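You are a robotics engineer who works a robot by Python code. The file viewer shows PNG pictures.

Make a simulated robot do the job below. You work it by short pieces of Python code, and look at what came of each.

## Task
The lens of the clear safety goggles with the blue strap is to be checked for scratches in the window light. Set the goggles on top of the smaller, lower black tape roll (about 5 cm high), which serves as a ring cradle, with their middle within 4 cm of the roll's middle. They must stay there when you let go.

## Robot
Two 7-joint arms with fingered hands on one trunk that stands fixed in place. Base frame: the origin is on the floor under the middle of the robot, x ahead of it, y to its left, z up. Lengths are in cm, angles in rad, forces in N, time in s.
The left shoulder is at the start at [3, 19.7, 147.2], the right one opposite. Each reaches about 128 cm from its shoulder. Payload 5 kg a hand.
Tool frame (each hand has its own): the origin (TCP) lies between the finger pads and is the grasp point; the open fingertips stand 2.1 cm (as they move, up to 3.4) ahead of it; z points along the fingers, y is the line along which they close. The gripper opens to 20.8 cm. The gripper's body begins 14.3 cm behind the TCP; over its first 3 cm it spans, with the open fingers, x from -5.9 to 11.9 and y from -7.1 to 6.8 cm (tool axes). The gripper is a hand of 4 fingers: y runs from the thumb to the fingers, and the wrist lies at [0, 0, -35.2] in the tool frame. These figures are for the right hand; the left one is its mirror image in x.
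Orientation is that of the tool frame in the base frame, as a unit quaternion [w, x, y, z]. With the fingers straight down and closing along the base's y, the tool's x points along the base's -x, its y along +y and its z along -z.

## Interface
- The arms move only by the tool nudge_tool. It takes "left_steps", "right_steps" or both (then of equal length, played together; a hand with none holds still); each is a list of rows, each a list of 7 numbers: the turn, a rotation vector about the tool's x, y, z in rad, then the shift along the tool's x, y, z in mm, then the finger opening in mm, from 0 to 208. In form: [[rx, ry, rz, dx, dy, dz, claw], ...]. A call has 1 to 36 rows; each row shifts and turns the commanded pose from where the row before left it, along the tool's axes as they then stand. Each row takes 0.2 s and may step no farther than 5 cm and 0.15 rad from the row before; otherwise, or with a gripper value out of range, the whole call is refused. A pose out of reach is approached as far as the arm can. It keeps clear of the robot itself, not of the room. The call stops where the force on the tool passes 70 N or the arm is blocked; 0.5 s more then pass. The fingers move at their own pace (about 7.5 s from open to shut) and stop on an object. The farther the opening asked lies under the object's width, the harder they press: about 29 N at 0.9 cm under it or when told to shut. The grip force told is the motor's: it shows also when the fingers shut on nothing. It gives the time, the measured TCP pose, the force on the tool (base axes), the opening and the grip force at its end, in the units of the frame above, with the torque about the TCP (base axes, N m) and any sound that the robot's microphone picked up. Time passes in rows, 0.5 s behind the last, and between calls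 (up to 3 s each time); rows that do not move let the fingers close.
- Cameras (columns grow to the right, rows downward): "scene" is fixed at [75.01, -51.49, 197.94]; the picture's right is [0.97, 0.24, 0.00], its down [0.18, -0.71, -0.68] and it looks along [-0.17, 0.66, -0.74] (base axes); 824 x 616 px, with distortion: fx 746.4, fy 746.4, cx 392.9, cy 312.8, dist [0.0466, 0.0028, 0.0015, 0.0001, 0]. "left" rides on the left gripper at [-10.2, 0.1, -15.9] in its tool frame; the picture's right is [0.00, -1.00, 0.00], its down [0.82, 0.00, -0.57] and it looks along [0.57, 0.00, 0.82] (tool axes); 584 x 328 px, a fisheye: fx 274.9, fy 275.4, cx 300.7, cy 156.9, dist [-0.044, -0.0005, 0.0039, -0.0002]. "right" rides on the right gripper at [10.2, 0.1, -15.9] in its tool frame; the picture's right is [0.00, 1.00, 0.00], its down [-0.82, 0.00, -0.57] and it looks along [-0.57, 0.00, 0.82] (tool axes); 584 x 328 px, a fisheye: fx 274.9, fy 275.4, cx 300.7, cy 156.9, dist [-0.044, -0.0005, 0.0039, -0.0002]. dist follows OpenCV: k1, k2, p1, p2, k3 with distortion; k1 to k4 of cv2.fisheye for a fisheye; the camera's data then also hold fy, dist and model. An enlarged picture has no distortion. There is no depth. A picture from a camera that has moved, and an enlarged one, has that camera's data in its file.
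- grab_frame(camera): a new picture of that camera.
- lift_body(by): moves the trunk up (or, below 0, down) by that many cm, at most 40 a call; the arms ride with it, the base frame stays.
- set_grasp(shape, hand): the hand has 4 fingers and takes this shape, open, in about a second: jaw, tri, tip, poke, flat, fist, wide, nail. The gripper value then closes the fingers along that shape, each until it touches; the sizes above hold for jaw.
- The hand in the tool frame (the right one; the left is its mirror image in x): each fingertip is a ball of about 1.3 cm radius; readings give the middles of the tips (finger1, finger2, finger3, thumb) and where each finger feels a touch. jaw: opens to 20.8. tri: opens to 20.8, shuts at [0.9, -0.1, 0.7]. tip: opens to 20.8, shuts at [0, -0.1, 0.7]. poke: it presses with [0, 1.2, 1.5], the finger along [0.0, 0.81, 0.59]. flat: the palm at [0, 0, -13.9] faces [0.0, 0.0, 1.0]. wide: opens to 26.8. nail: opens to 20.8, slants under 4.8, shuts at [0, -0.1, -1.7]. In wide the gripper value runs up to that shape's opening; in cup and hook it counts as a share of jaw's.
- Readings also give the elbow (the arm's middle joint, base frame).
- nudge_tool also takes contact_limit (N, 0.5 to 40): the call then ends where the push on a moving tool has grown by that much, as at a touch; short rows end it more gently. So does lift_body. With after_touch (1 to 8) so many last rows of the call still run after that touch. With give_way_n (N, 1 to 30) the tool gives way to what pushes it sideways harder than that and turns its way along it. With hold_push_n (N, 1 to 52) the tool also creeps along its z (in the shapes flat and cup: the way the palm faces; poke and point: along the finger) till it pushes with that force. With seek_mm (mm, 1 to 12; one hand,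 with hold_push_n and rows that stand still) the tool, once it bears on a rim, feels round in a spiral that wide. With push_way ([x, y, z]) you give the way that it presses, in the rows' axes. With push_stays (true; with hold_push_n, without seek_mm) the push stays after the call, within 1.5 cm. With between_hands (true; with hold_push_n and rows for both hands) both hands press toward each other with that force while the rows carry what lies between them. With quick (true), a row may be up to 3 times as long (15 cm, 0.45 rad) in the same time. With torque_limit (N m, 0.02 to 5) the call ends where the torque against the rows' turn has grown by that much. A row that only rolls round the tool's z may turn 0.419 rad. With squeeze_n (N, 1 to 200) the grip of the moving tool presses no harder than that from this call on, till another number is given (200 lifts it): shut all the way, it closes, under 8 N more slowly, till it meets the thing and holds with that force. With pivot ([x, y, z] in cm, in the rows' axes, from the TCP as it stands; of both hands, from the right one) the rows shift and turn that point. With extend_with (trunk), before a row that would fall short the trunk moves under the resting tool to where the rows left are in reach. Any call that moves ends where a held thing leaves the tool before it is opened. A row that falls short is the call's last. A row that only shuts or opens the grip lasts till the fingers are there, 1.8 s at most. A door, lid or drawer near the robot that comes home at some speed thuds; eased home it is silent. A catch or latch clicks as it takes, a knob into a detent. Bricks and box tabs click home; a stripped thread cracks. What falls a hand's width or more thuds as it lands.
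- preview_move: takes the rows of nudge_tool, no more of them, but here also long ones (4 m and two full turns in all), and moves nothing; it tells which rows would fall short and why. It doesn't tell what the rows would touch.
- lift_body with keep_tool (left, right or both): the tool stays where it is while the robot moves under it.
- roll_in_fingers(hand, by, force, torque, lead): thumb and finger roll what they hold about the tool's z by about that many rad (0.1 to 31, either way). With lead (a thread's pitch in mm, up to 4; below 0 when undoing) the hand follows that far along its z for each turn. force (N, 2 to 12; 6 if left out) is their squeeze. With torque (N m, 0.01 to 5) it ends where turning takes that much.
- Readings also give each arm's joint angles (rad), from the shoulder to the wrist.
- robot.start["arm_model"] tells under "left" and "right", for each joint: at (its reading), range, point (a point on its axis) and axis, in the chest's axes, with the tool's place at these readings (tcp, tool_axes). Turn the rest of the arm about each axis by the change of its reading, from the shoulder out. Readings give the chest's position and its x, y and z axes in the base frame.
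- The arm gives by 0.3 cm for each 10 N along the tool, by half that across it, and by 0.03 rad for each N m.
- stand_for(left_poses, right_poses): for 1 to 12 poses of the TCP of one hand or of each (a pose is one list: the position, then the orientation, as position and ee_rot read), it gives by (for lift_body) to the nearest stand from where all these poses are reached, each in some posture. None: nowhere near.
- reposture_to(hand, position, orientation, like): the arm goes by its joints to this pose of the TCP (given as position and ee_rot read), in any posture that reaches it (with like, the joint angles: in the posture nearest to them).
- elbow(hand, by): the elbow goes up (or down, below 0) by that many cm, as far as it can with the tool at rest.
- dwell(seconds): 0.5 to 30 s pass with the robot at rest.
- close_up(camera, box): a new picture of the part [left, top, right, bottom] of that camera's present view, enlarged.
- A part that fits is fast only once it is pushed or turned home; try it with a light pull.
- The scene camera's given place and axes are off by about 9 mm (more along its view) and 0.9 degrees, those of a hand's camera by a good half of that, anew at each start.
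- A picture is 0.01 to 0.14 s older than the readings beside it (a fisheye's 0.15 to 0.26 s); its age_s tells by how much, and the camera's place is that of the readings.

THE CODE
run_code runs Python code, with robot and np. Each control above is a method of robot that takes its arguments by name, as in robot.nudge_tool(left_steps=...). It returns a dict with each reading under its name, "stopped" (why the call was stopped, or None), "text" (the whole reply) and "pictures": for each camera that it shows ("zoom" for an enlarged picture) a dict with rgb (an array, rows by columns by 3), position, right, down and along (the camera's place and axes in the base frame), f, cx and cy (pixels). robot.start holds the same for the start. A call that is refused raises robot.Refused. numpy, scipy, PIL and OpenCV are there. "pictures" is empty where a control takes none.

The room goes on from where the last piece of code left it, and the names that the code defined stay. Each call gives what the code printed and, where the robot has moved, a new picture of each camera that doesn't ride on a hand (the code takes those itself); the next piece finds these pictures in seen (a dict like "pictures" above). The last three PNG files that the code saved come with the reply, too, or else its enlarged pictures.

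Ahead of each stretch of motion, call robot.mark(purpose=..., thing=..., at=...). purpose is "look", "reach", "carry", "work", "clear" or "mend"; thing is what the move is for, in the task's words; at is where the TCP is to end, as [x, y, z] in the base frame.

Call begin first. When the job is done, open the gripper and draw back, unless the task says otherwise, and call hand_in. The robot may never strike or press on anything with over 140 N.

Request:
begin()

```text
The code runs in /workdir/runs/start0.
t: 0.0
left_position: [64.7, 38.55, 142.82]
left_ee_rot: [0.0, 0.0, 1.0, -0.001]
left_contact_force: [0.2, -0.3, 0.3]
left_moment: [-0.02, 0.0, -0.01]
left_finger_gap: 20.8
left_finger_force: 0.1
left_shape: jaw
left_fingertips: [[-3.68, 11.66, 0.8], [0.03, 11.77, 0.88], [3.68, 11.75, 0.74], [-0.05, -11.95, 0.53]]
left_joint angles: [-0.002, 0.297, -0.147, 1.571, -0.321, 1.241, 1.532]
left_elbow: [21.06, 35.53, 188.8]
right_position: [62.18, -19.96, 150.09]
right_ee_rot: [0.0, 0.0, 1.0, 0.0]
right_contact_force: [0.1, 0.3, 0.5]
right_moment: [-0.03, -0.01, 0.0]
right_finger_gap: 20.81
right_finger_force: 0.1
right_shape: jaw
right_fingertips: [[3.73, 11.54, 0.85], [-0.01, 11.54, 0.9], [-3.73, 11.59, 0.91], [-0.08, -11.87, 0.57]]
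right_joint angles: [-0.202, 0.26, 0.017, 1.609, -0.354, 1.361, -1.262]
right_elbow: [19.04, -31.95, 190.84]
trunk travel left (down, up): [-32.5, 16.5]
chest position: [0.52, 0.02, 147.01]
chest axes: [[1.0, 0.0, -0.0035], [0.0, 1.0, -0.0006], [0.0035, 0.0006, 1.0]]
at 0 s; pictures: scene
```

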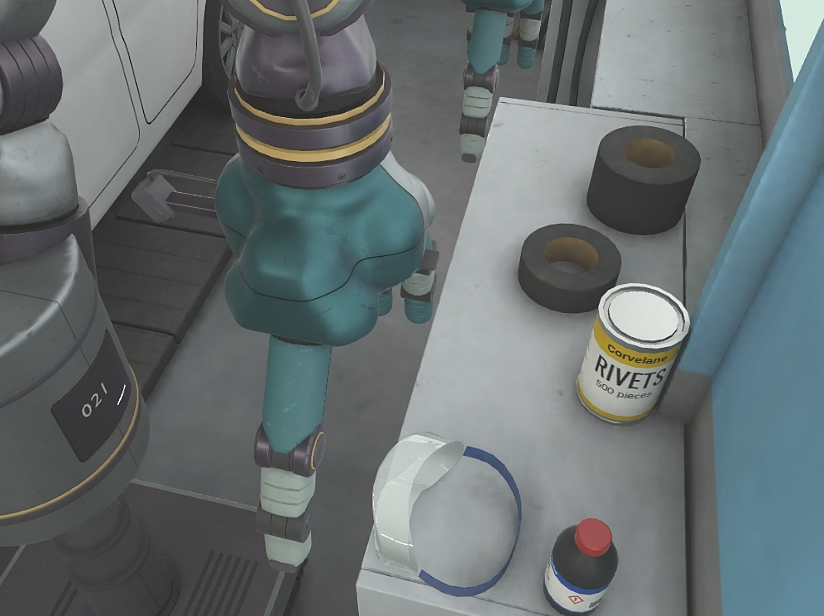

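```python
from PIL import Image
import json
print(robot.start.keys())
s=robot.start['pictures']['scene']
print({k:v for k,v in s.items() if k!='rgb'})
print(robot.start['arm_model'])
L=robot.grab_frame(camera='left'); R=robot.grab_frame(camera='right')
print(L['text'])
pl=L['pictures']['left']; pr=R['pictures']['right']
print({k:v for k,v in pl.items() if k!='rgb'})
print({k:v for k,v in pr.items() if k!='rgb'})
Image.fromarray(pl['rgb']).resize((1168,656),Image.LANCZOS).save('l0.png')
Image.fromarray(pr['rgb']).resize((1168,656),Image.LANCZOS).save('r0.png')
z=robot.close_up(camera='scene',box=[340,410,560,616])
zg=z['pictures']['zoom']
print({k:v for k,v in zg.items() if k!='rgb'}, zg['rgb'].shape)
Image.fromarray(zg['rgb']).save('zg.png')
```

```text
dict_keys(['stopped', 'text', 't', 'left_position', 'left_ee_rot', 'left_contact_force', 'left_moment', 'left_finger_gap', 'left_finger_force', 'left_shape', 'left_fingertips', 'left_joint angles', 'left_elbow', 'right_position', 'right_ee_rot', 'right_contact_force', 'right_moment', 'right_finger_gap', 'right_finger_force', 'right_shape', 'right_fingertips', 'right_joint angles', 'right_elbow', 'trunk travel left (down, up)', 'chest position', 'chest axes', 'pictures', 'arm_model'])
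{'position': array([ 75.01, -51.49, 197.94]), 'right': array([0.9697, 0.2444, 0.    ]), 'down': array([ 0.1798, -0.7135, -0.6772]), 'along': array([-0.1655,  0.6566, -0.7358]), 'f': 746.4, 'cx': 392.9, 'cy': 312.8, 'fy': 746.4, 'dist': array([0.0466, 0.0028, 0.0015, 0.0001, 0.    ]), 'model': 'radial', 'age_s': 0.126}
{'left': {'at': [-0.00157, 0.29706, -0.14626, 1.57097, -0.32132, 1.24093, 1.53257], 'range': [[-2.25147, 2.25147], [-1.46608, 2.05949], [-2.56563, 2.56563], [0.03491, 2.56563], [-2.86234, 2.86234], [-2.00713, 2.00713], [-3.00197, 3.00197]], 'point': [[2.54, 13.51, -16.53], [2.48, 19.6, 0.19], [6.64, 24.29, 13.1], [20.42, 35.39, 41.86], [35.05, 37.32, 41.24], [63.5, 38.41, 31.68], [63.54, 38.41, 24.68]], 'axis': [[-0.0033, 0.3423, 0.9396], [0.0028, 0.9396, -0.3423], [-0.2896, -0.3269, -0.8996], [-0.1368, 0.9444, -0.2991], [-0.9473, -0.0364, 0.3183], [-0.0383, 0.9993, 0.0003], [-0.006, -0.0006, 1.0]], 'slides': [False, False, False, False, False, False, False], 'tcp': [63.71, 38.43, -3.54], 'tool_axes': [[-1.0, 0.0, -0.006], [0.0, 1.0, 0.0006], [0.006, 0.0006, -1.0]]}, 'right': {'at': [-0.20316, 0.26075, 0.01693, 1.61007, -0.3543, 1.36118, -1.26117], 'range': [[-2.25147, 2.25147], [-1.46608, 2.05949], [-2.56563, 2.56563], [0.03491, 2.56563], [-2.86234, 2.86234], [-2.00713, 2.00713], [-3.00197, 3.00197]], 'point': [[2.54, -13.66, -16.55], [2.48, -19.78, 0.17], [6.06, -23.84, 13.46], [18.47, -32.08, 43.76], [32.89, -29.04, 44.86], [60.9, -20.08, 38.79], [60.94, -20.08, 31.79]], 'axis': [[0.0033, 0.3435, -0.9392], [-0.2029, 0.9199, 0.3357], [0.2492, -0.283, 0.9262], [-0.219, 0.9151, 0.3386], [0.9329, 0.2981, -0.2023], [-0.3046, 0.9525, -0.0012], [0.006, 0.0007, -1.0]], 'slides': [False, False, False, False, False, False, False], 'tcp': [61.11, -20.06, 3.57], 'tool_axes':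 [[-1.0, 0.0, -0.006], [0.0, 1.0, 0.0007], [0.006, 0.0007, -1.0]]}}
taken
{'position': array([ 74.88,  38.79, 158.82]), 'right': array([ 0.0048, -1.    ,  0.002 ]), 'down': array([-0.82  , -0.0028,  0.5724]), 'along': array([-0.5724, -0.0044, -0.82  ]), 'f': 274.9, 'cx': 300.7, 'cy': 156.9, 'fy': 275.4, 'dist': array([-0.044 , -0.0005,  0.0039, -0.0002]), 'model': 'fisheye', 'age_s': 0.176}
{'position': array([ 52.19, -19.8 , 165.81]), 'right': array([ 4.6e-03,  1.0e+00, -4.0e-04]), 'down': array([ 0.8218, -0.0035,  0.5697]), 'along': array([ 0.5697, -0.003 , -0.8219]), 'f': 274.9, 'cx': 300.7, 'cy': 156.9, 'fy': 275.4, 'dist': array([-0.044 , -0.0005,  0.0039, -0.0002]), 'model': 'fisheye', 'age_s': 0.205}
{'position': array([ 75.01, -51.49, 197.94]), 'right': array([0.9697, 0.2444, 0.    ]), 'down': array([ 0.1798, -0.7135, -0.6772]), 'along': array([-0.1655,  0.6566, -0.7358]), 'f': 2249.1, 'cx': 240.6, 'cy': -291.8, 'age_s': 0.126} (613, 824, 3)
at 0 s; pictures: l0.png, r0.png, zg.png
```

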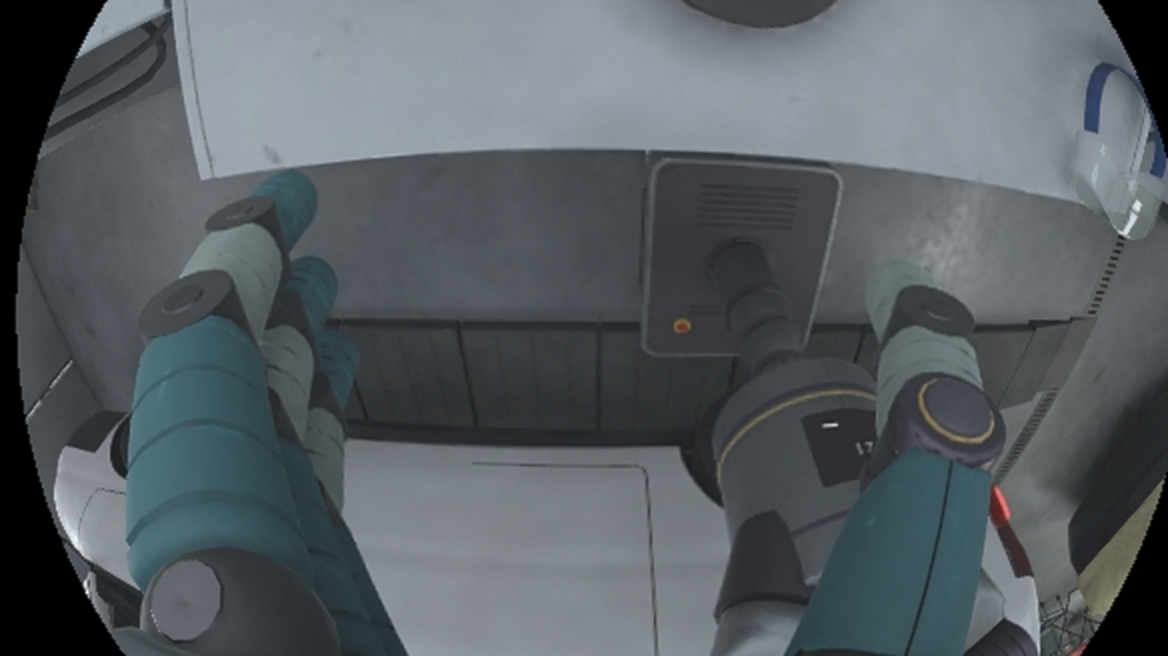

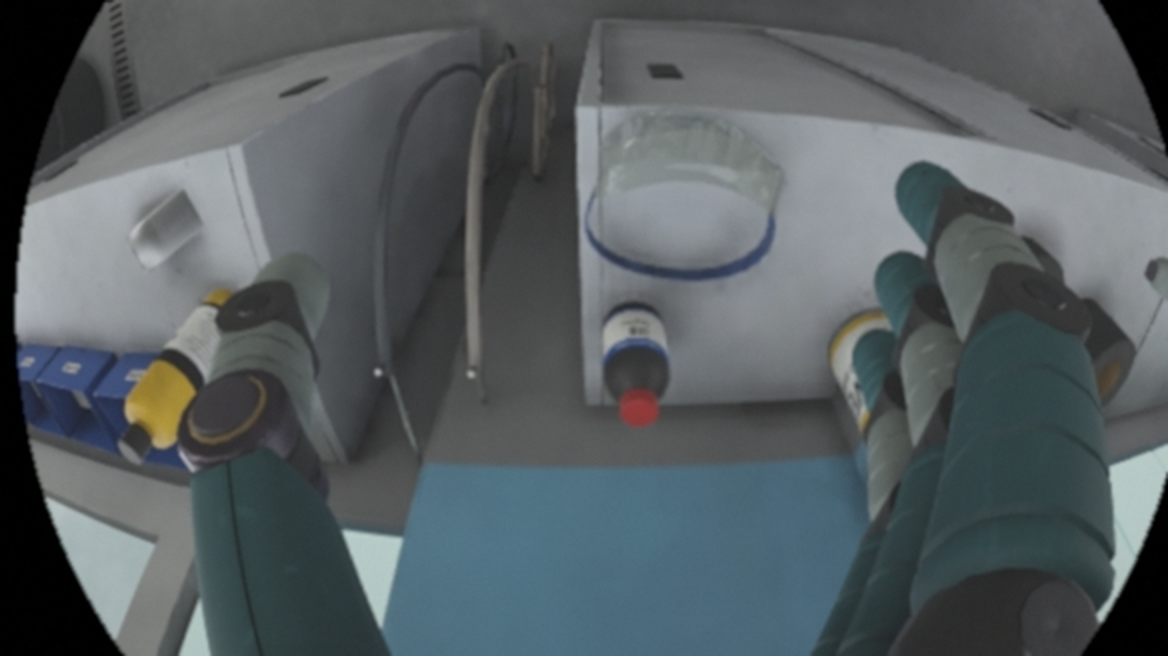

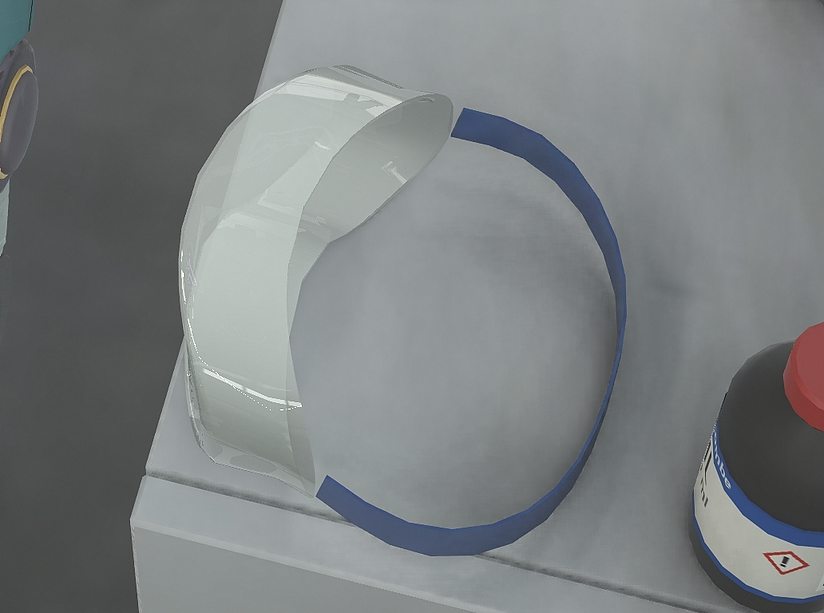

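```python
zr=robot.close_up(camera='right',box=[275,40,410,150])['pictures']['zoom']
Image.fromarray(zr['rgb']).save('zr.png')
print({k:v for k,v in zr.items() if k!='rgb'}, zr['rgb'].shape)
zl=robot.close_up(camera='left',box=[490,20,584,130])['pictures']['zoom']
Image.fromarray(zl['rgb']).save('zl.png')
print({k:v for k,v in zl.items() if k!='rgb'}, zl['rgb'].shape)
zt=robot.close_up(camera='scene',box=[490,195,670,330])['pictures']['zoom']
Image.fromarray(zt['rgb']).save('zt.png')
print({k:v for k,v in zt.items() if k!='rgb'}, zt['rgb'].shape)
```

```text
{'position': array([ 52.19, -19.8 , 165.81]), 'right': array([ 4.6e-03,  1.0e+00, -4.0e-04]), 'down': array([ 0.8218, -0.0035,  0.5697]), 'along': array([ 0.5697, -0.003 , -0.8219]), 'f': 1044.8, 'cx': 105.1, 'cy': 560.5, 'age_s': 0.205} (584, 584, 3)
{'position': array([ 74.88,  38.79, 158.82]), 'right': array([ 0.0048, -1.    ,  0.002 ]), 'down': array([-0.82  , -0.0028,  0.5724]), 'along': array([-0.5724, -0.0044, -0.82  ]), 'f': 288.6, 'cx': -35.1, 'cy': 618.8, 'age_s': 0.176} (584, 584, 3)
{'position': array([ 75.01, -51.49, 197.94]), 'right': array([0.9697, 0.2444, 0.    ]), 'down': array([ 0.1798, -0.7135, -0.6772]), 'along': array([-0.1655,  0.6566, -0.7358]), 'f': 3395.6, 'cx': -434.9, 'cy': 535.2, 'age_s': 0.126} (613, 824, 3)
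at 0 s; pictures: zr.png, zl.png, zt.png
```

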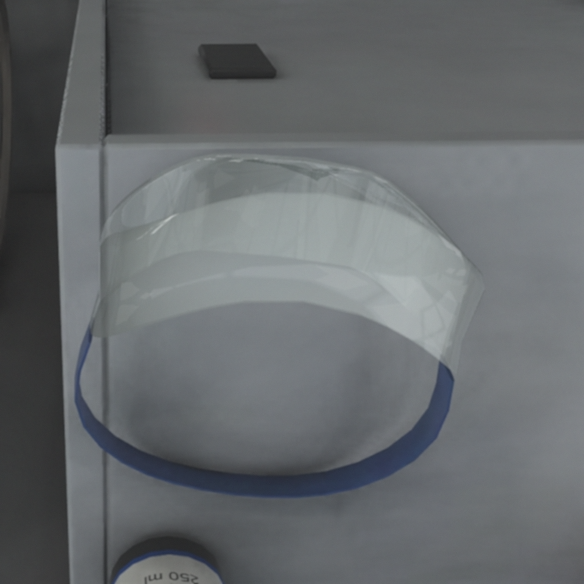

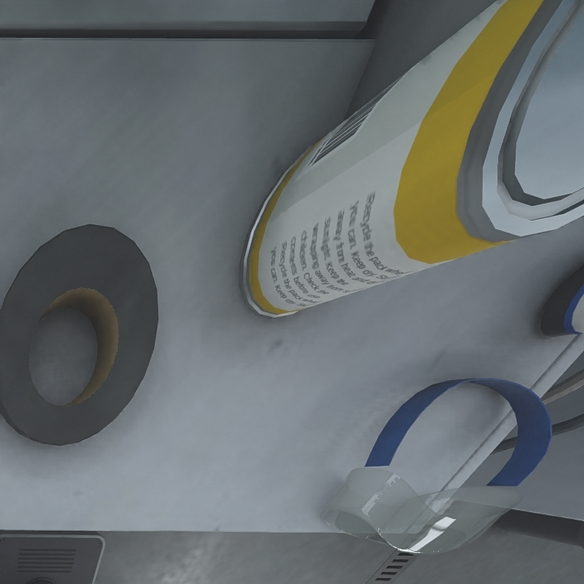

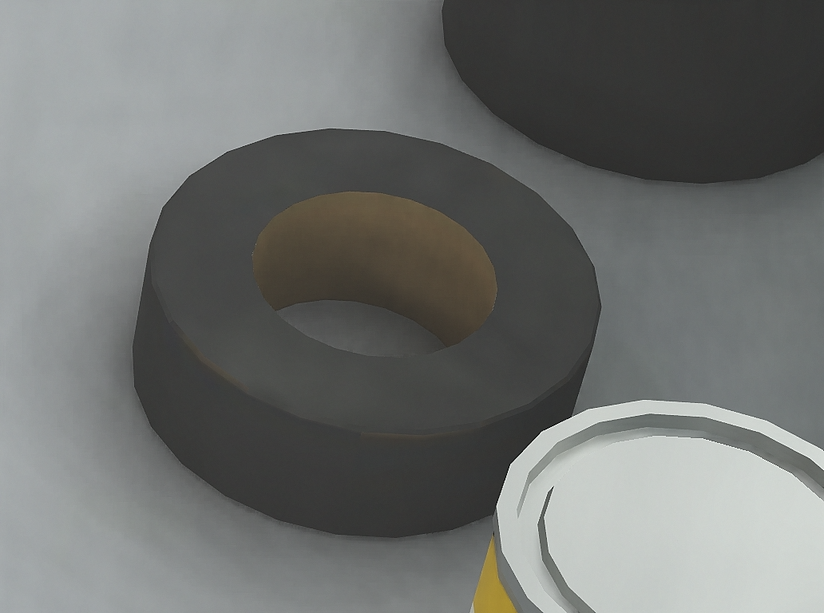

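```python
import cv2
from scipy.spatial.transform import Rotation as Rot
from scipy.optimize import least_squares
def ray(p,u,v):
    K=np.array([[p['f'],0,p['cx']],[0,p.get('fy',p['f']),p['cy']],[0,0,1.]])
    pt=np.array([[[u,v]]],float)
    m=p.get('model')
    if m=='fisheye': x,y=cv2.fisheye.undistortPoints(pt,K,np.array(p['dist'],float))[0,0]
    elif m=='radial': x,y=cv2.undistortPoints(pt,K,np.array(p['dist'],float))[0,0]
    else: x,y=(u-p['cx'])/p['f'],(v-p['cy'])/p['f']
    d=x*np.array(p['right'])+y*np.array(p['down'])+np.array(p['along'])
    return np.array(p['position'],float),d/np.linalg.norm(d)
def proj(p,P):
    P=np.atleast_2d(P).astype(float)-p['position']
    C=np.stack([P@p['right'],P@p['down'],P@p['along']],1)
    K=np.array([[p['f'],0,p['cx']],[0,p.get('fy',p['f']),p['cy']],[0,0,1.]])
    m=p.get('model')
    if m=='fisheye': return cv2.fisheye.projectPoints(C[None],np.zeros(3),np.zeros(3),K,np.array(p['dist'],float))[0][0]
    if m=='radial': return cv2.projectPoints(C,np.zeros(3),np.zeros(3),K,np.array(p['dist'],float))[0][:,0]
    return np.stack([C[:,0]/C[:,2]*p['f']+p['cx'],C[:,1]/C[:,2]*p['f']+p['cy']],1)
def tri(*obs):
    A=np.zeros((3,3));b=np.zeros(3);rs=[ray(*o) for o in obs]
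    for o,d in rs:
        M=np.eye(3)-np.outer(d,d);A+=M;b+=M@o
    X=np.linalg.solve(A,b)
    return X.round(2),[round(float(np.linalg.norm(np.cross(X-o,d))),2) for o,d in rs]
def onz(p,u,v,z):
    o,d=ray(p,u,v);return (o+d*(z-o[2])/d[2]).round(2)
print('bench corner near',tri((zg,131,520),(zr,56,146)))
print('bench groove',tri((zg,146,474),(zr,104,141)))
print('bench far corner',tri((s,498,98),(pl,100.5,90)))
print('strap +y top',tri((zg,463,108),(zr,454,378),(zl,389,465)))
print('strap +y bot',tri((zg,452,137),(zr,440,361),(zl,365,466)))
print('strap -y top',tri((zg,316,496),(zr,92,338),(zl,519,486)))
print('strap -y bot',tri((zg,327,475),(zr,90,325),(zl,487,486)))
print('roll top centre',tri((zt,374,274),(zl,74,346)))
```

```text
bench corner near (array([ 63.01, -21.52, 121.07]), [0.55, 0.55])
bench groove (array([ 62.98, -19.54, 120.43]), [0.56, 0.56])
bench far corner (array([ 63.66,  72.84, 122.81]), [0.11, 0.11])
strap +y top (array([ 71.31,  -4.94, 125.41]), [0.61, 0.43, 0.25])
strap +y bot (array([ 71.12,  -5.03, 123.52]), [0.52, 0.3, 0.39])
strap -y top (array([ 69.36, -20.51, 125.37]), [0.43, 0.24, 0.26])
strap -y bot (array([ 69.29, -19.85, 124.09]), [0.86, 0.72, 0.46])
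roll top centre (array([ 80.15,  29.59, 125.86]), [0.31, 0.31])
at 0 s; pictures: none, as the robot has not moved
```

```python
zl2=robot.close_up(camera='left',box=[530,50,584,125])['pictures']['zoom']
Image.fromarray(zl2['rgb']).resize((1168,1168),Image.LANCZOS).save('zl2.png')
print({k:v for k,v in zl2.items() if k!='rgb'})
zg2=robot.close_up(camera='scene',box=[355,420,495,525])['pictures']['zoom']
Image.fromarray(zg2['rgb']).save('zg2.png')
zg3=robot.close_up(camera='scene',box=[345,490,485,595])['pictures']['zoom']
Image.fromarray(zg3['rgb']).save('zg3.png')
```

```text
{'position': array([ 74.88,  38.79, 158.82]), 'right': array([ 0.0048, -1.    ,  0.002 ]), 'down': array([-0.82  , -0.0028,  0.5724]), 'along': array([-0.5724, -0.0044, -0.82  ]), 'f': 294.7, 'cx': -48.2, 'cy': 631.8, 'age_s': 0.176}
at 0 s; pictures: zl2.png, zg2.png, zg3.png
```

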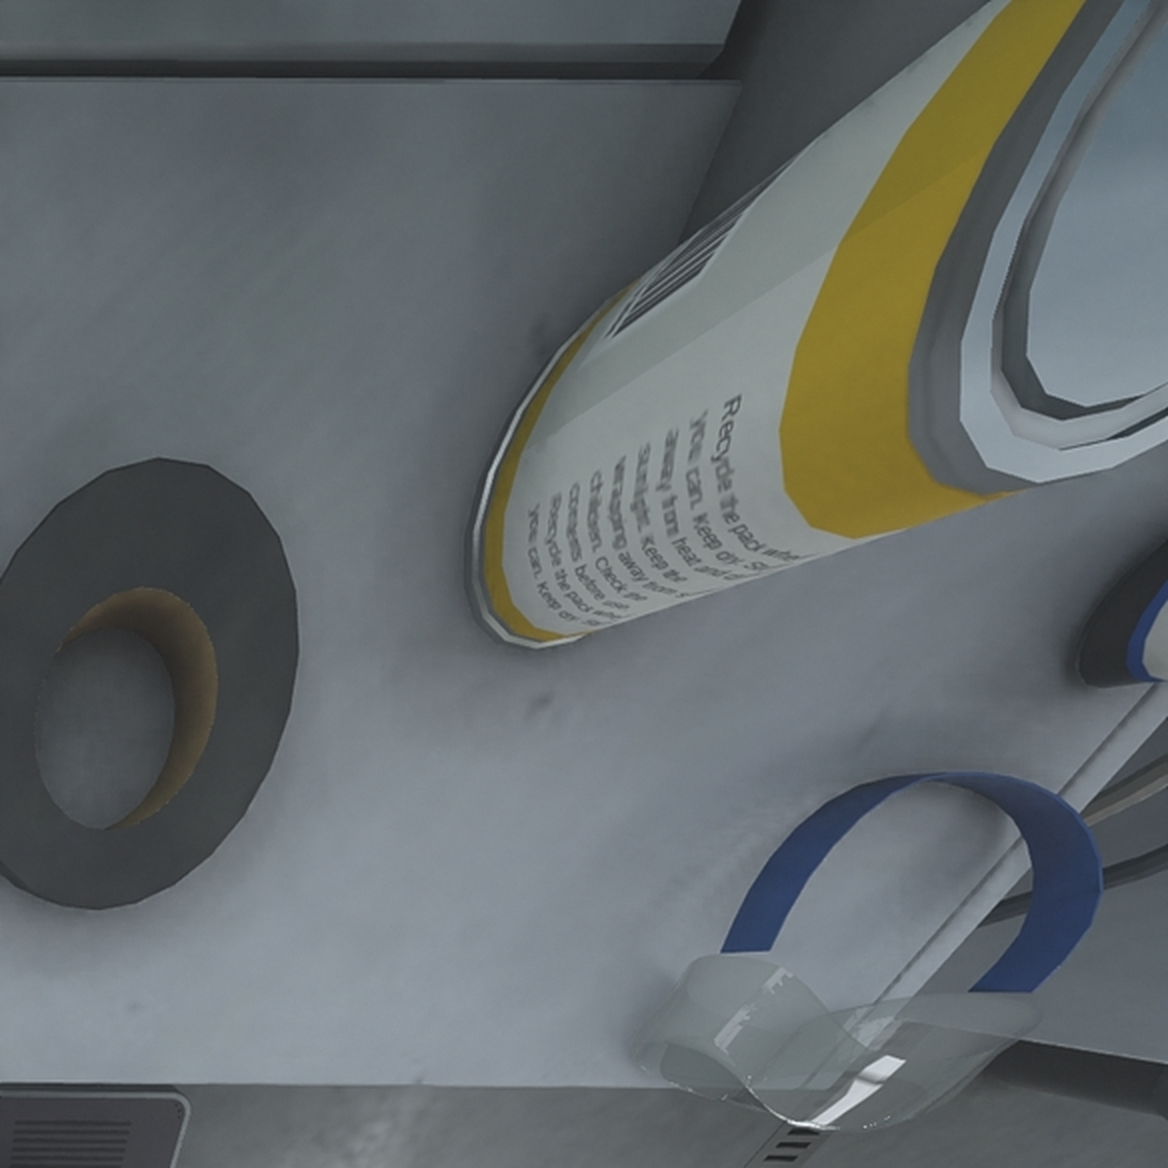

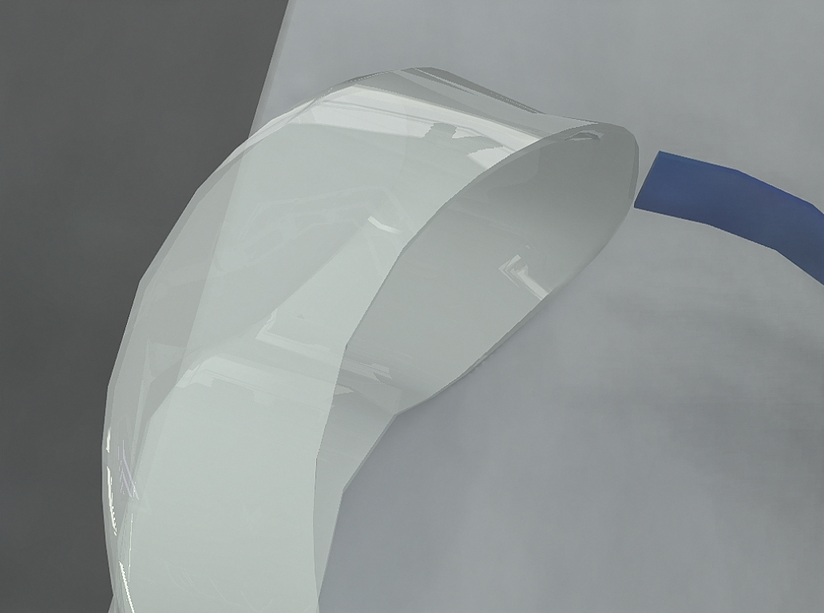

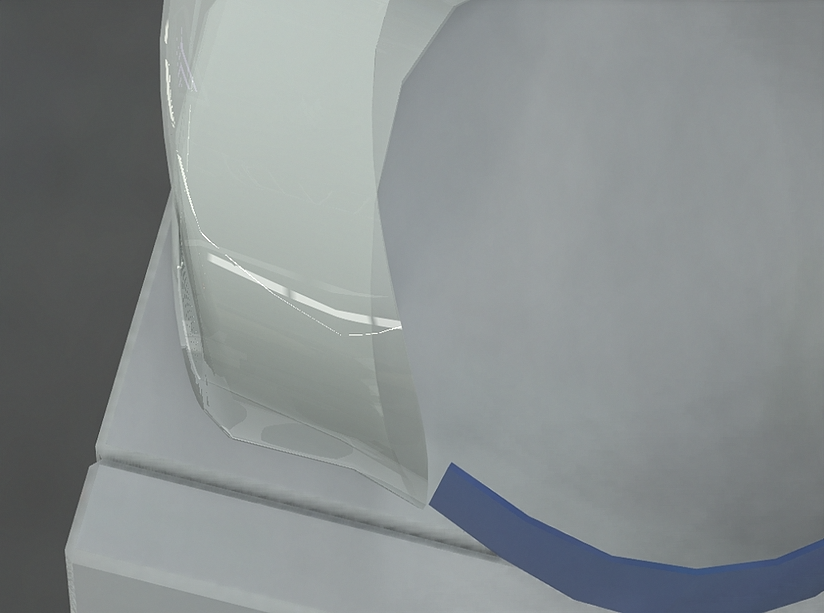

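```python
from PIL import ImageDraw
def Rq(q): return Rot.from_quat([q[1],q[2],q[3],q[0]]).as_matrix()
def tips(r,h): return np.array(r[h+'_position'])+np.array(r[h+'_fingertips'])@Rq(r[h+'_ee_rot']).T
def draw(p,pts,name,sc=1,lines=(),rad=3,gain=1.0):
    im=Image.fromarray(np.clip(p['rgb']*gain,0,255).astype('uint8')); im=im.resize((int(im.width*sc),int(im.height*sc)),Image.LANCZOS); d=ImageDraw.Draw(im)
    if len(pts):
        for u,v in (proj(p,np.array(pts))+0.5)*sc: d.ellipse([u-rad,v-rad,u+rad,v+rad],outline='red')
    cols=['red','lime','yellow','cyan','magenta','orange']
    for i,l in enumerate(lines):
        d.line([tuple(x) for x in (proj(p,np.array(l))+0.5)*sc],fill=cols[i%6])
    if name: im.save(name)
    return im
tR=tips(robot.start,'right');tL=tips(robot.start,'left')
print(tR,tL,proj(s,tR),proj(s,tL))
za=robot.close_up(camera='scene',box=[220,490,360,595])['pictures']['zoom']
zb=robot.close_up(camera='scene',box=[340,240,480,345])['pictures']['zoom']
zc=robot.close_up(camera='scene',box=[420,20,620,170])['pictures']['zoom']
draw(za,tR,'a.png');draw(zb,tR,'b.png');draw(zc,tL,'c.png')
```

```text
[[ 58.45  -8.42 149.24]
 [ 62.19  -8.42 149.19]
 [ 65.91  -8.37 149.18]
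 [ 62.26 -31.83 149.52]] [[ 68.38        50.20837668 141.99668162]
 [ 64.67        50.31821646 141.91646178]
 [ 61.02        50.2984965  142.0565015 ]
 [ 64.75        26.5989639  142.31390104]] [[331.12154343 304.67442668]
 [371.44112324 312.55335171]
 [412.37774195 319.82236203]
 [280.73710137 557.36121393]] [[519.73510718  66.06854123]
 [494.42526038  63.10495094]
 [469.84552969  59.24852589]
 [465.66264637 154.44509581]]
at 0 s; pictures: a.png, b.png, c.png
```

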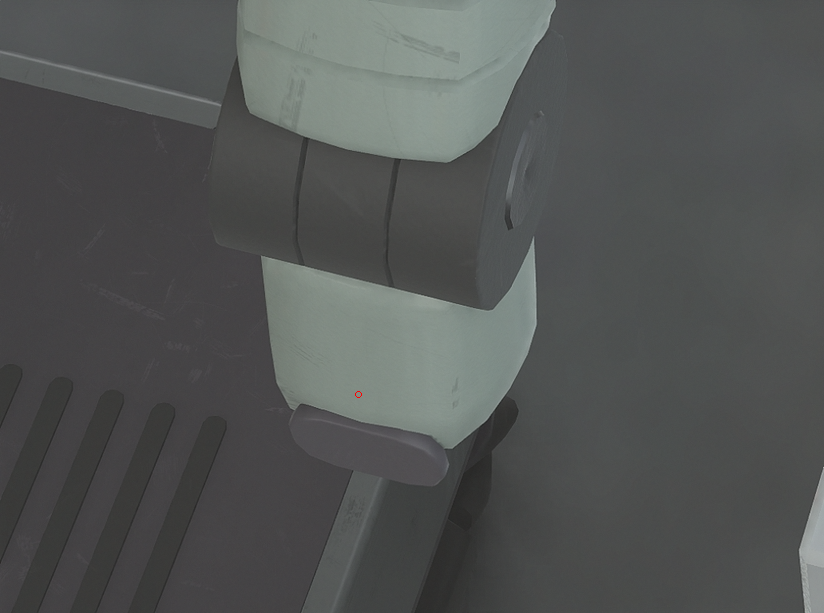

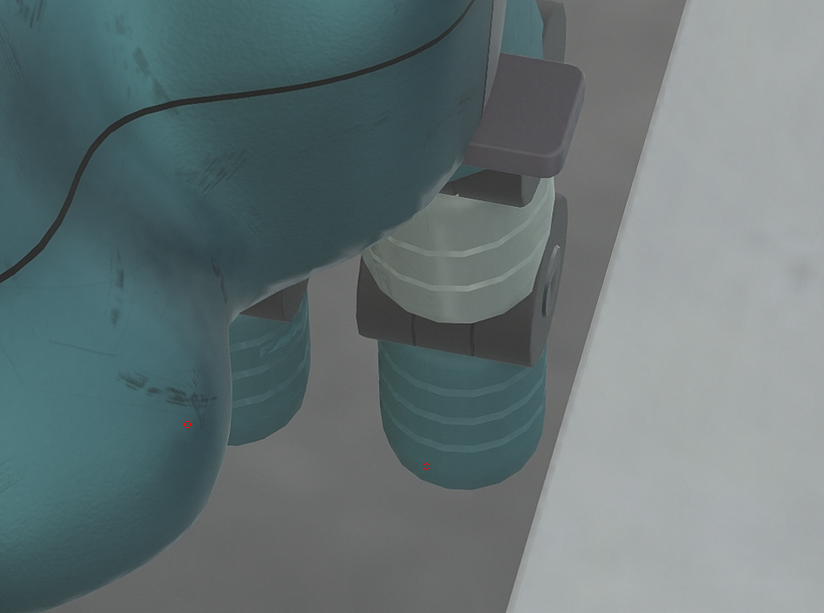

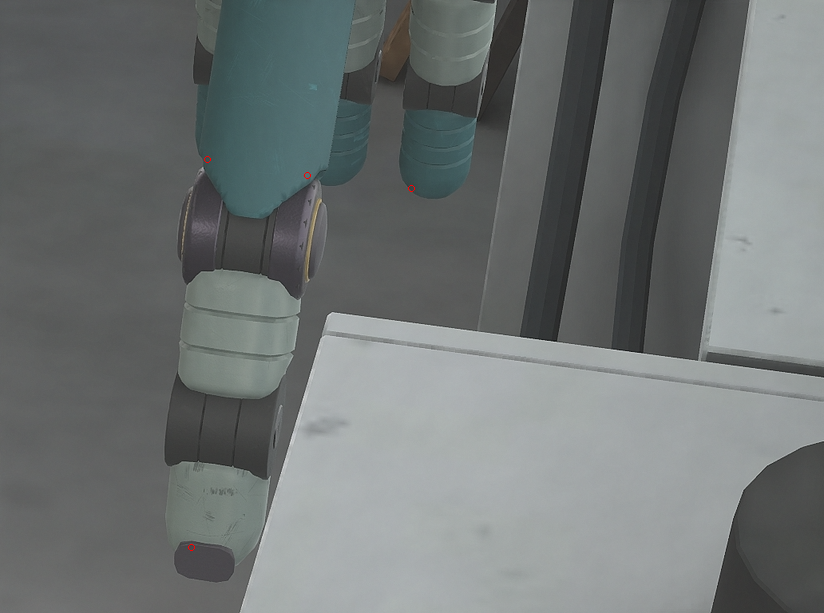

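```python
def adj(p,x):
    q=dict(p);Rm=Rot.from_rotvec(x[:3]).as_matrix()
    for k in('right','down','along'): q[k]=Rm@np.array(p[k])
    q['position']=np.array(p['position'])+x[3:6];return q
# cams: 0 scene,1 right,2 left
known=[(0,zb,461,407,tR[2],0.12),(0,zb,229,364,tR[1],0.12),(0,zc,435,163,tL[0],0.15),(0,zc,215,520,tL[3],0.4),(0,za,395,335,tR[3],0.4),
       (1,pr,924/2,190/2,tR[0],0.2),(1,pr,901/2,277/2,tR[1],0.2),(1,pr,877/2,352/2,tR[2],0.2),
       (2,pl,289/2,199/2,tL[0],0.2),(2,pl,311/2,282/2,tL[1],0.2),(2,pl,337/2,354/2,tL[2],0.2)]
pts={'corner':[(0,zg,131,520),(1,zr,56,146)],
'groove':[(0,zg,146,474),(1,zr,104,141)],
'far':[(0,zc,328,314),(2,pl,100.5,90)],
's+t':[(0,zg,463,108),(1,zr,454,378),(2,zl2,385,475.5)],
's+b':[(0,zg,452,137),(1,zr,440,361),(2,zl2,361,476)],
's-t':[(0,zg,316,496),(2,zl2,516,495.5)],
's-b':[(0,zg,327,475),(1,zr,90,323),(2,zl2,485,495.5)],
'roll':[(0,zt,374,273),(2,zl,74,347)]}
names=list(pts)
X0=np.array([tri(*[(o[1],o[2],o[3]) for o in pts[n]])[0] for n in names])
def res(x):
    c=x[:18].reshape(3,6);X=x[18:].reshape(-1,3);r=[]
    r+=list(c[0,:3]/0.012)+list(c[0,3:]/0.8)
    for i in(1,2): r+=list(c[i,:3]/0.007)+list(c[i,3:]/0.4)
    for ci,p,u,v,P,sg in known:
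        o,d=ray(adj(p,c[ci]),u,v);r+=list(np.cross(P-o,d)/sg)
    for n,P in zip(names,X):
        for ci,p,u,v in pts[n]:
            o,d=ray(adj(p,c[ci]),u,v);r+=list(np.cross(P-o,d)/0.15)
    r+=[(X[0,2]-X[2,2])/0.15,(X[0,2]-X[1,2])/0.2]
    return np.array(r)
sol=least_squares(res,np.r_[np.zeros(18),X0.ravel()],diff_step=None,x_scale=np.r_[np.tile([.01]*3+[1]*3,3),np.ones(X0.size)])
C=sol.x[:18].reshape(3,6);print(C.round(4),sol.cost)
for n,P in zip(names,sol.x[18:].reshape(-1,3)):print(n,P.round(2))
print(np.abs(sol.fun).max())
```

```text
[[-2.800e-03  3.700e-03  3.900e-03 -2.400e-02 -7.888e-01 -2.613e-01]
 [-2.500e-03 -3.000e-04 -2.000e-04  3.707e-01 -1.033e-01 -3.383e-01]
 [-4.200e-03 -7.000e-04  4.200e-03  1.370e-01  3.610e-02  1.190e-01]] 9.46721124389402
corner [ 62.99 -22.08 120.42]
groove [ 62.92 -20.2  120.34]
far [ 62.86  74.96 120.43]
s+t [ 71.29  -5.67 125.32]
s+b [ 71.12  -5.76 123.42]
s-t [ 69.45 -21.64 125.21]
s-b [ 69.35 -20.52 123.96]
roll [ 80.    29.19 124.96]
1.3692463821458087
at 0 s; pictures: none, as the robot has not moved
```

```python
S=lambda p:adj(p,C[0]); RR=lambda p:adj(p,C[1]); LL=lambda p:adj(p,C[2])
def circ(P):
    P=np.array(P)[:,:2];A=np.c_[2*P,np.ones(len(P))];k=np.linalg.lstsq(A,(P**2).sum(1),rcond=None)[0]
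    r=np.sqrt(k[2]+k[0]**2+k[1]**2);return k[:2].round(2),round(r,2),np.std(np.linalg.norm(P-k[:2],axis=1)).round(2)
outer=[(150,246),(163,206),(190,176),(227,151),(276,135),(330,128),(385,131),(442,143),(495,164),(540,193),(575,227),(595,266),(601,306),(420,436),(300,416),(190,345)]
inner=[(252,262),(300,199),(360,192),(440,212),(497,290),(460,343),(400,357),(320,343),(275,308)]
print(circ([onz(S(zt),*p,125.1) for p in outer]),circ([onz(S(zt),*p,125.1) for p in inner]))
bot=[(134,386),(150,428),(183,467),(228,499),(280,522),(340,535),(400,537),(455,531)]
print('bottom',circ([onz(S(zt),*p,120.4) for p in bot]))
outerL=[(160,458),(210,468),(255,503),(285,565),(299,640),(292,700),(265,775),(222,840),(160,890),(100,909),(40,900),(25,562),(65,505),(110,473)]
print('left',circ([onz(LL(zl2),p[0]/2,p[1]/2,125.1) for p in outerL]))
# strap top edge
st=[(463,108),(505,118),(545,134),(574,163),(598,198),(618,237),(626,285),(624,335),(611,400),(597,445),(575,485),(548,520),(512,543),(470,554),(430,556),(388,547),(350,524),(316,496)]
ST=np.array([onz(S(zg),*p,125.3) for p in st]);print(ST)
a=draw(RR(zr),ST,'a.png',sc=2,gain=1.5);b=draw(LL(zl2),ST,'b.png',sc=2,gain=1.4)
print('can top',tri((S(s),643,314),(LL(zl2),600,130)))
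```

```text
(array([79.89, 28.96]), np.float64(6.96), np.float64(0.03)) (array([79.87, 29.05]), np.float64(3.78), np.float64(0.05))
bottom (array([79.85, 29.05]), np.float64(6.97), np.float64(0.03))
left (array([79.73, 29.18]), np.float64(6.89), np.float64(0.11))
[[ 71.36  -5.75 125.3 ]
 [ 72.96  -5.79 125.3 ]
 [ 74.52  -6.11 125.3 ]
 [ 75.75  -7.07 125.3 ]
 [ 76.82  -8.3  125.3 ]
 [ 77.74  -9.7  125.3 ]
 [ 78.28 -11.52 125.3 ]
 [ 78.47 -13.44 125.3 ]
 [ 78.37 -15.93 125.3 ]
 [ 78.14 -17.64 125.3 ]
 [ 77.63 -19.19 125.3 ]
 [ 76.95 -20.58 125.3 ]
 [ 75.94 -21.63 125.3 ]
 [ 74.68 -22.32 125.3 ]
 [ 73.43 -22.71 125.3 ]
 [ 72.05 -22.75 125.3 ]
 [ 70.69 -22.31 125.3 ]
 [ 69.4  -21.67 125.3 ]]
can top (array([ 87.06,   9.41, 135.34]), [0.77, 0.77])
at 0 s; pictures: a.png, b.png
```

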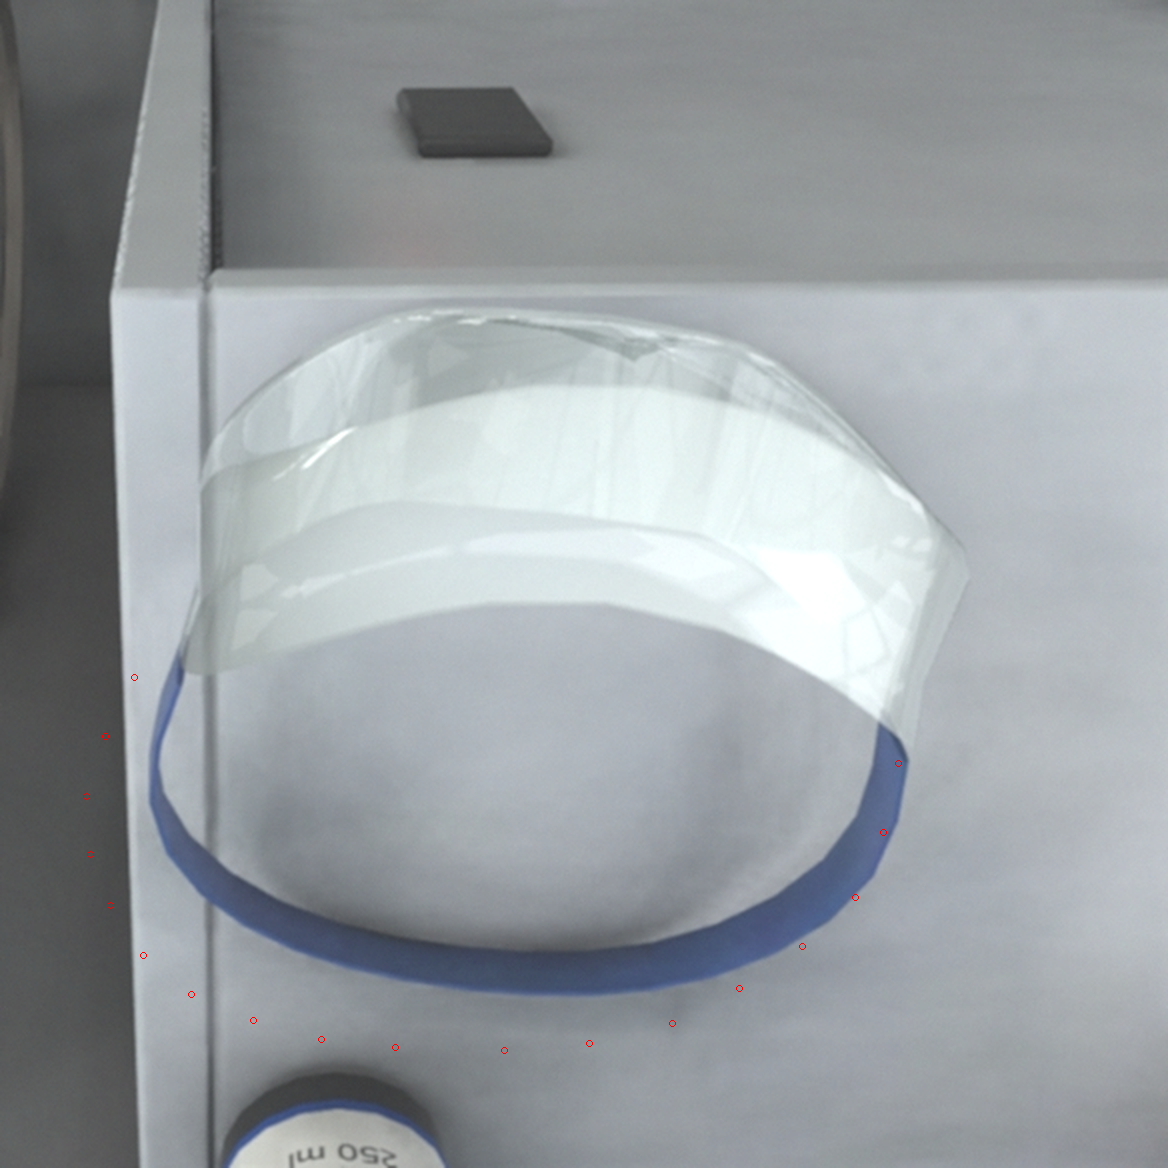

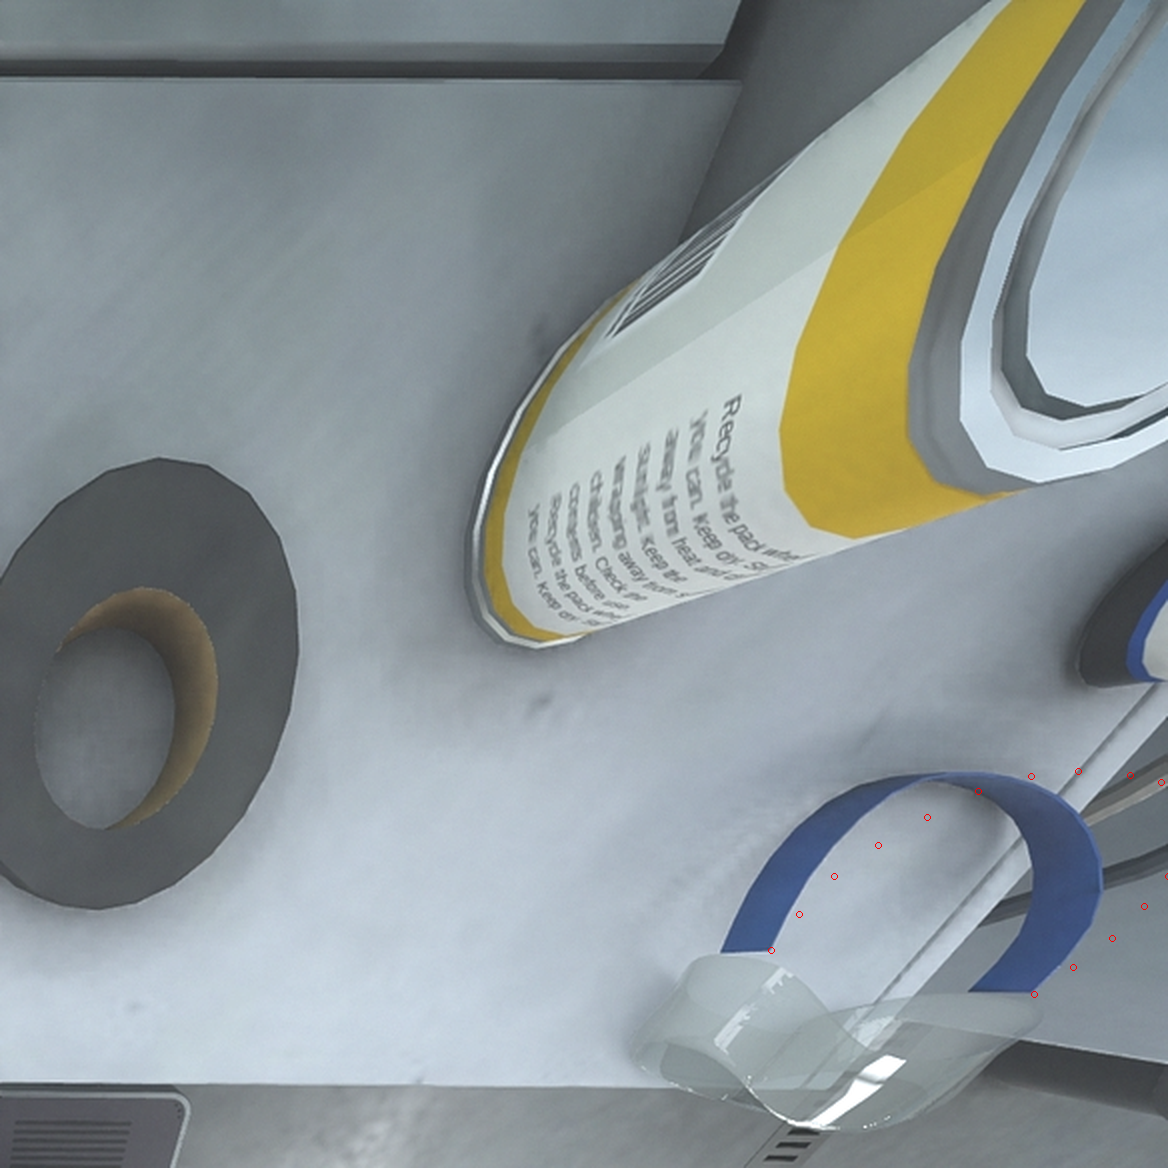

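```python
def dens(c,n=30):
    c=np.array(c,float);return np.concatenate([np.linspace(c[i],c[i+1],n) for i in range(len(c)-1)])
def match(p,uv,others,zs=np.arange(119.5,131,0.05)):
    P=np.array([onz(p,*uv,z) for z in zs]);e=np.zeros(len(zs))
    for q,c in others:
        e+=np.min(np.linalg.norm(proj(q,P)[:,None]-dens(c)[None],axis=2),1)**2
    i=e.argmin();return P[i],np.sqrt(e[i]).round(1)
stR=np.array([(907,760),(898,820),(874,875),(830,912),(780,945),(720,973),(650,989),(570,995),(480,991),(400,980),(325,960),(255,930),(205,898),(168,855),(151,800),(151,750),(162,700),(178,665)])/2
stL=np.array([(770,951),(795,902),(830,850),(870,810),(905,786),(950,773),(1000,775),(1055,793),(1088,830),(1103,880),(1095,915),(1065,955),(1032,991)])/2
for p in st: print(p,*match(S(zg),p,[(RR(zr),stR),(LL(zl2),stL)]))
def crop(p,box,name,sc,lo=60,hi=220):
    a=np.clip((p['rgb'].astype(float)-lo)/(hi-lo),0,1)*255
    im=Image.fromarray(a.astype('uint8')).crop(box);im=im.resize((int(im.width*sc),int(im.height*sc)),Image.BICUBIC);im.save(name)
crop(zl2,(300,440,540,584),'a.png',5,50,180)
crop(zg,(160,50,480,510),'b.png',2.5,110,220)
zr2=robot.close_up(camera='right',box=[295,50,395,110])['pictures']['zoom']
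crop(zr2,(0,100,584,480),'c.png',2,90,190)
```

```text
(463, 108) [ 71.36  -5.68 125.2 ] 4.0
(505, 118) [ 72.96  -5.63 125.05] 4.0
(545, 134) [ 74.52  -5.76 124.75] 0.8
(574, 163) [ 75.76  -6.41 124.25] 1.8
(598, 198) [ 76.86  -7.36 123.75] 1.3
(618, 237) [ 77.82  -8.52 123.3 ] 2.2
(626, 285) [ 78.39 -10.17 122.9 ] 1.3
(624, 335) [ 78.6  -11.99 122.6 ] 0.5
(611, 400) [ 78.5  -14.5  122.45] 0.8
(597, 445) [ 78.27 -16.18 122.25] 0.8
(575, 485) [ 77.74 -17.82 122.3 ] 4.1
(548, 520) [ 77.03 -19.34 122.45] 5.7
(512, 543) [ 75.97 -20.61 122.9 ] 9.0
(470, 554) [ 74.67 -21.54 123.4 ] 13.1
(430, 556) [ 73.4  -22.05 123.7 ] 18.9
(388, 547) [ 71.99 -22.14 123.8 ] 20.5
(350, 524) [ 70.63 -21.88 124.25] 18.4
(316, 496) [ 69.37 -21.54 125.  ] 17.1
at 0 s; pictures: a.png, b.png, c.png
```

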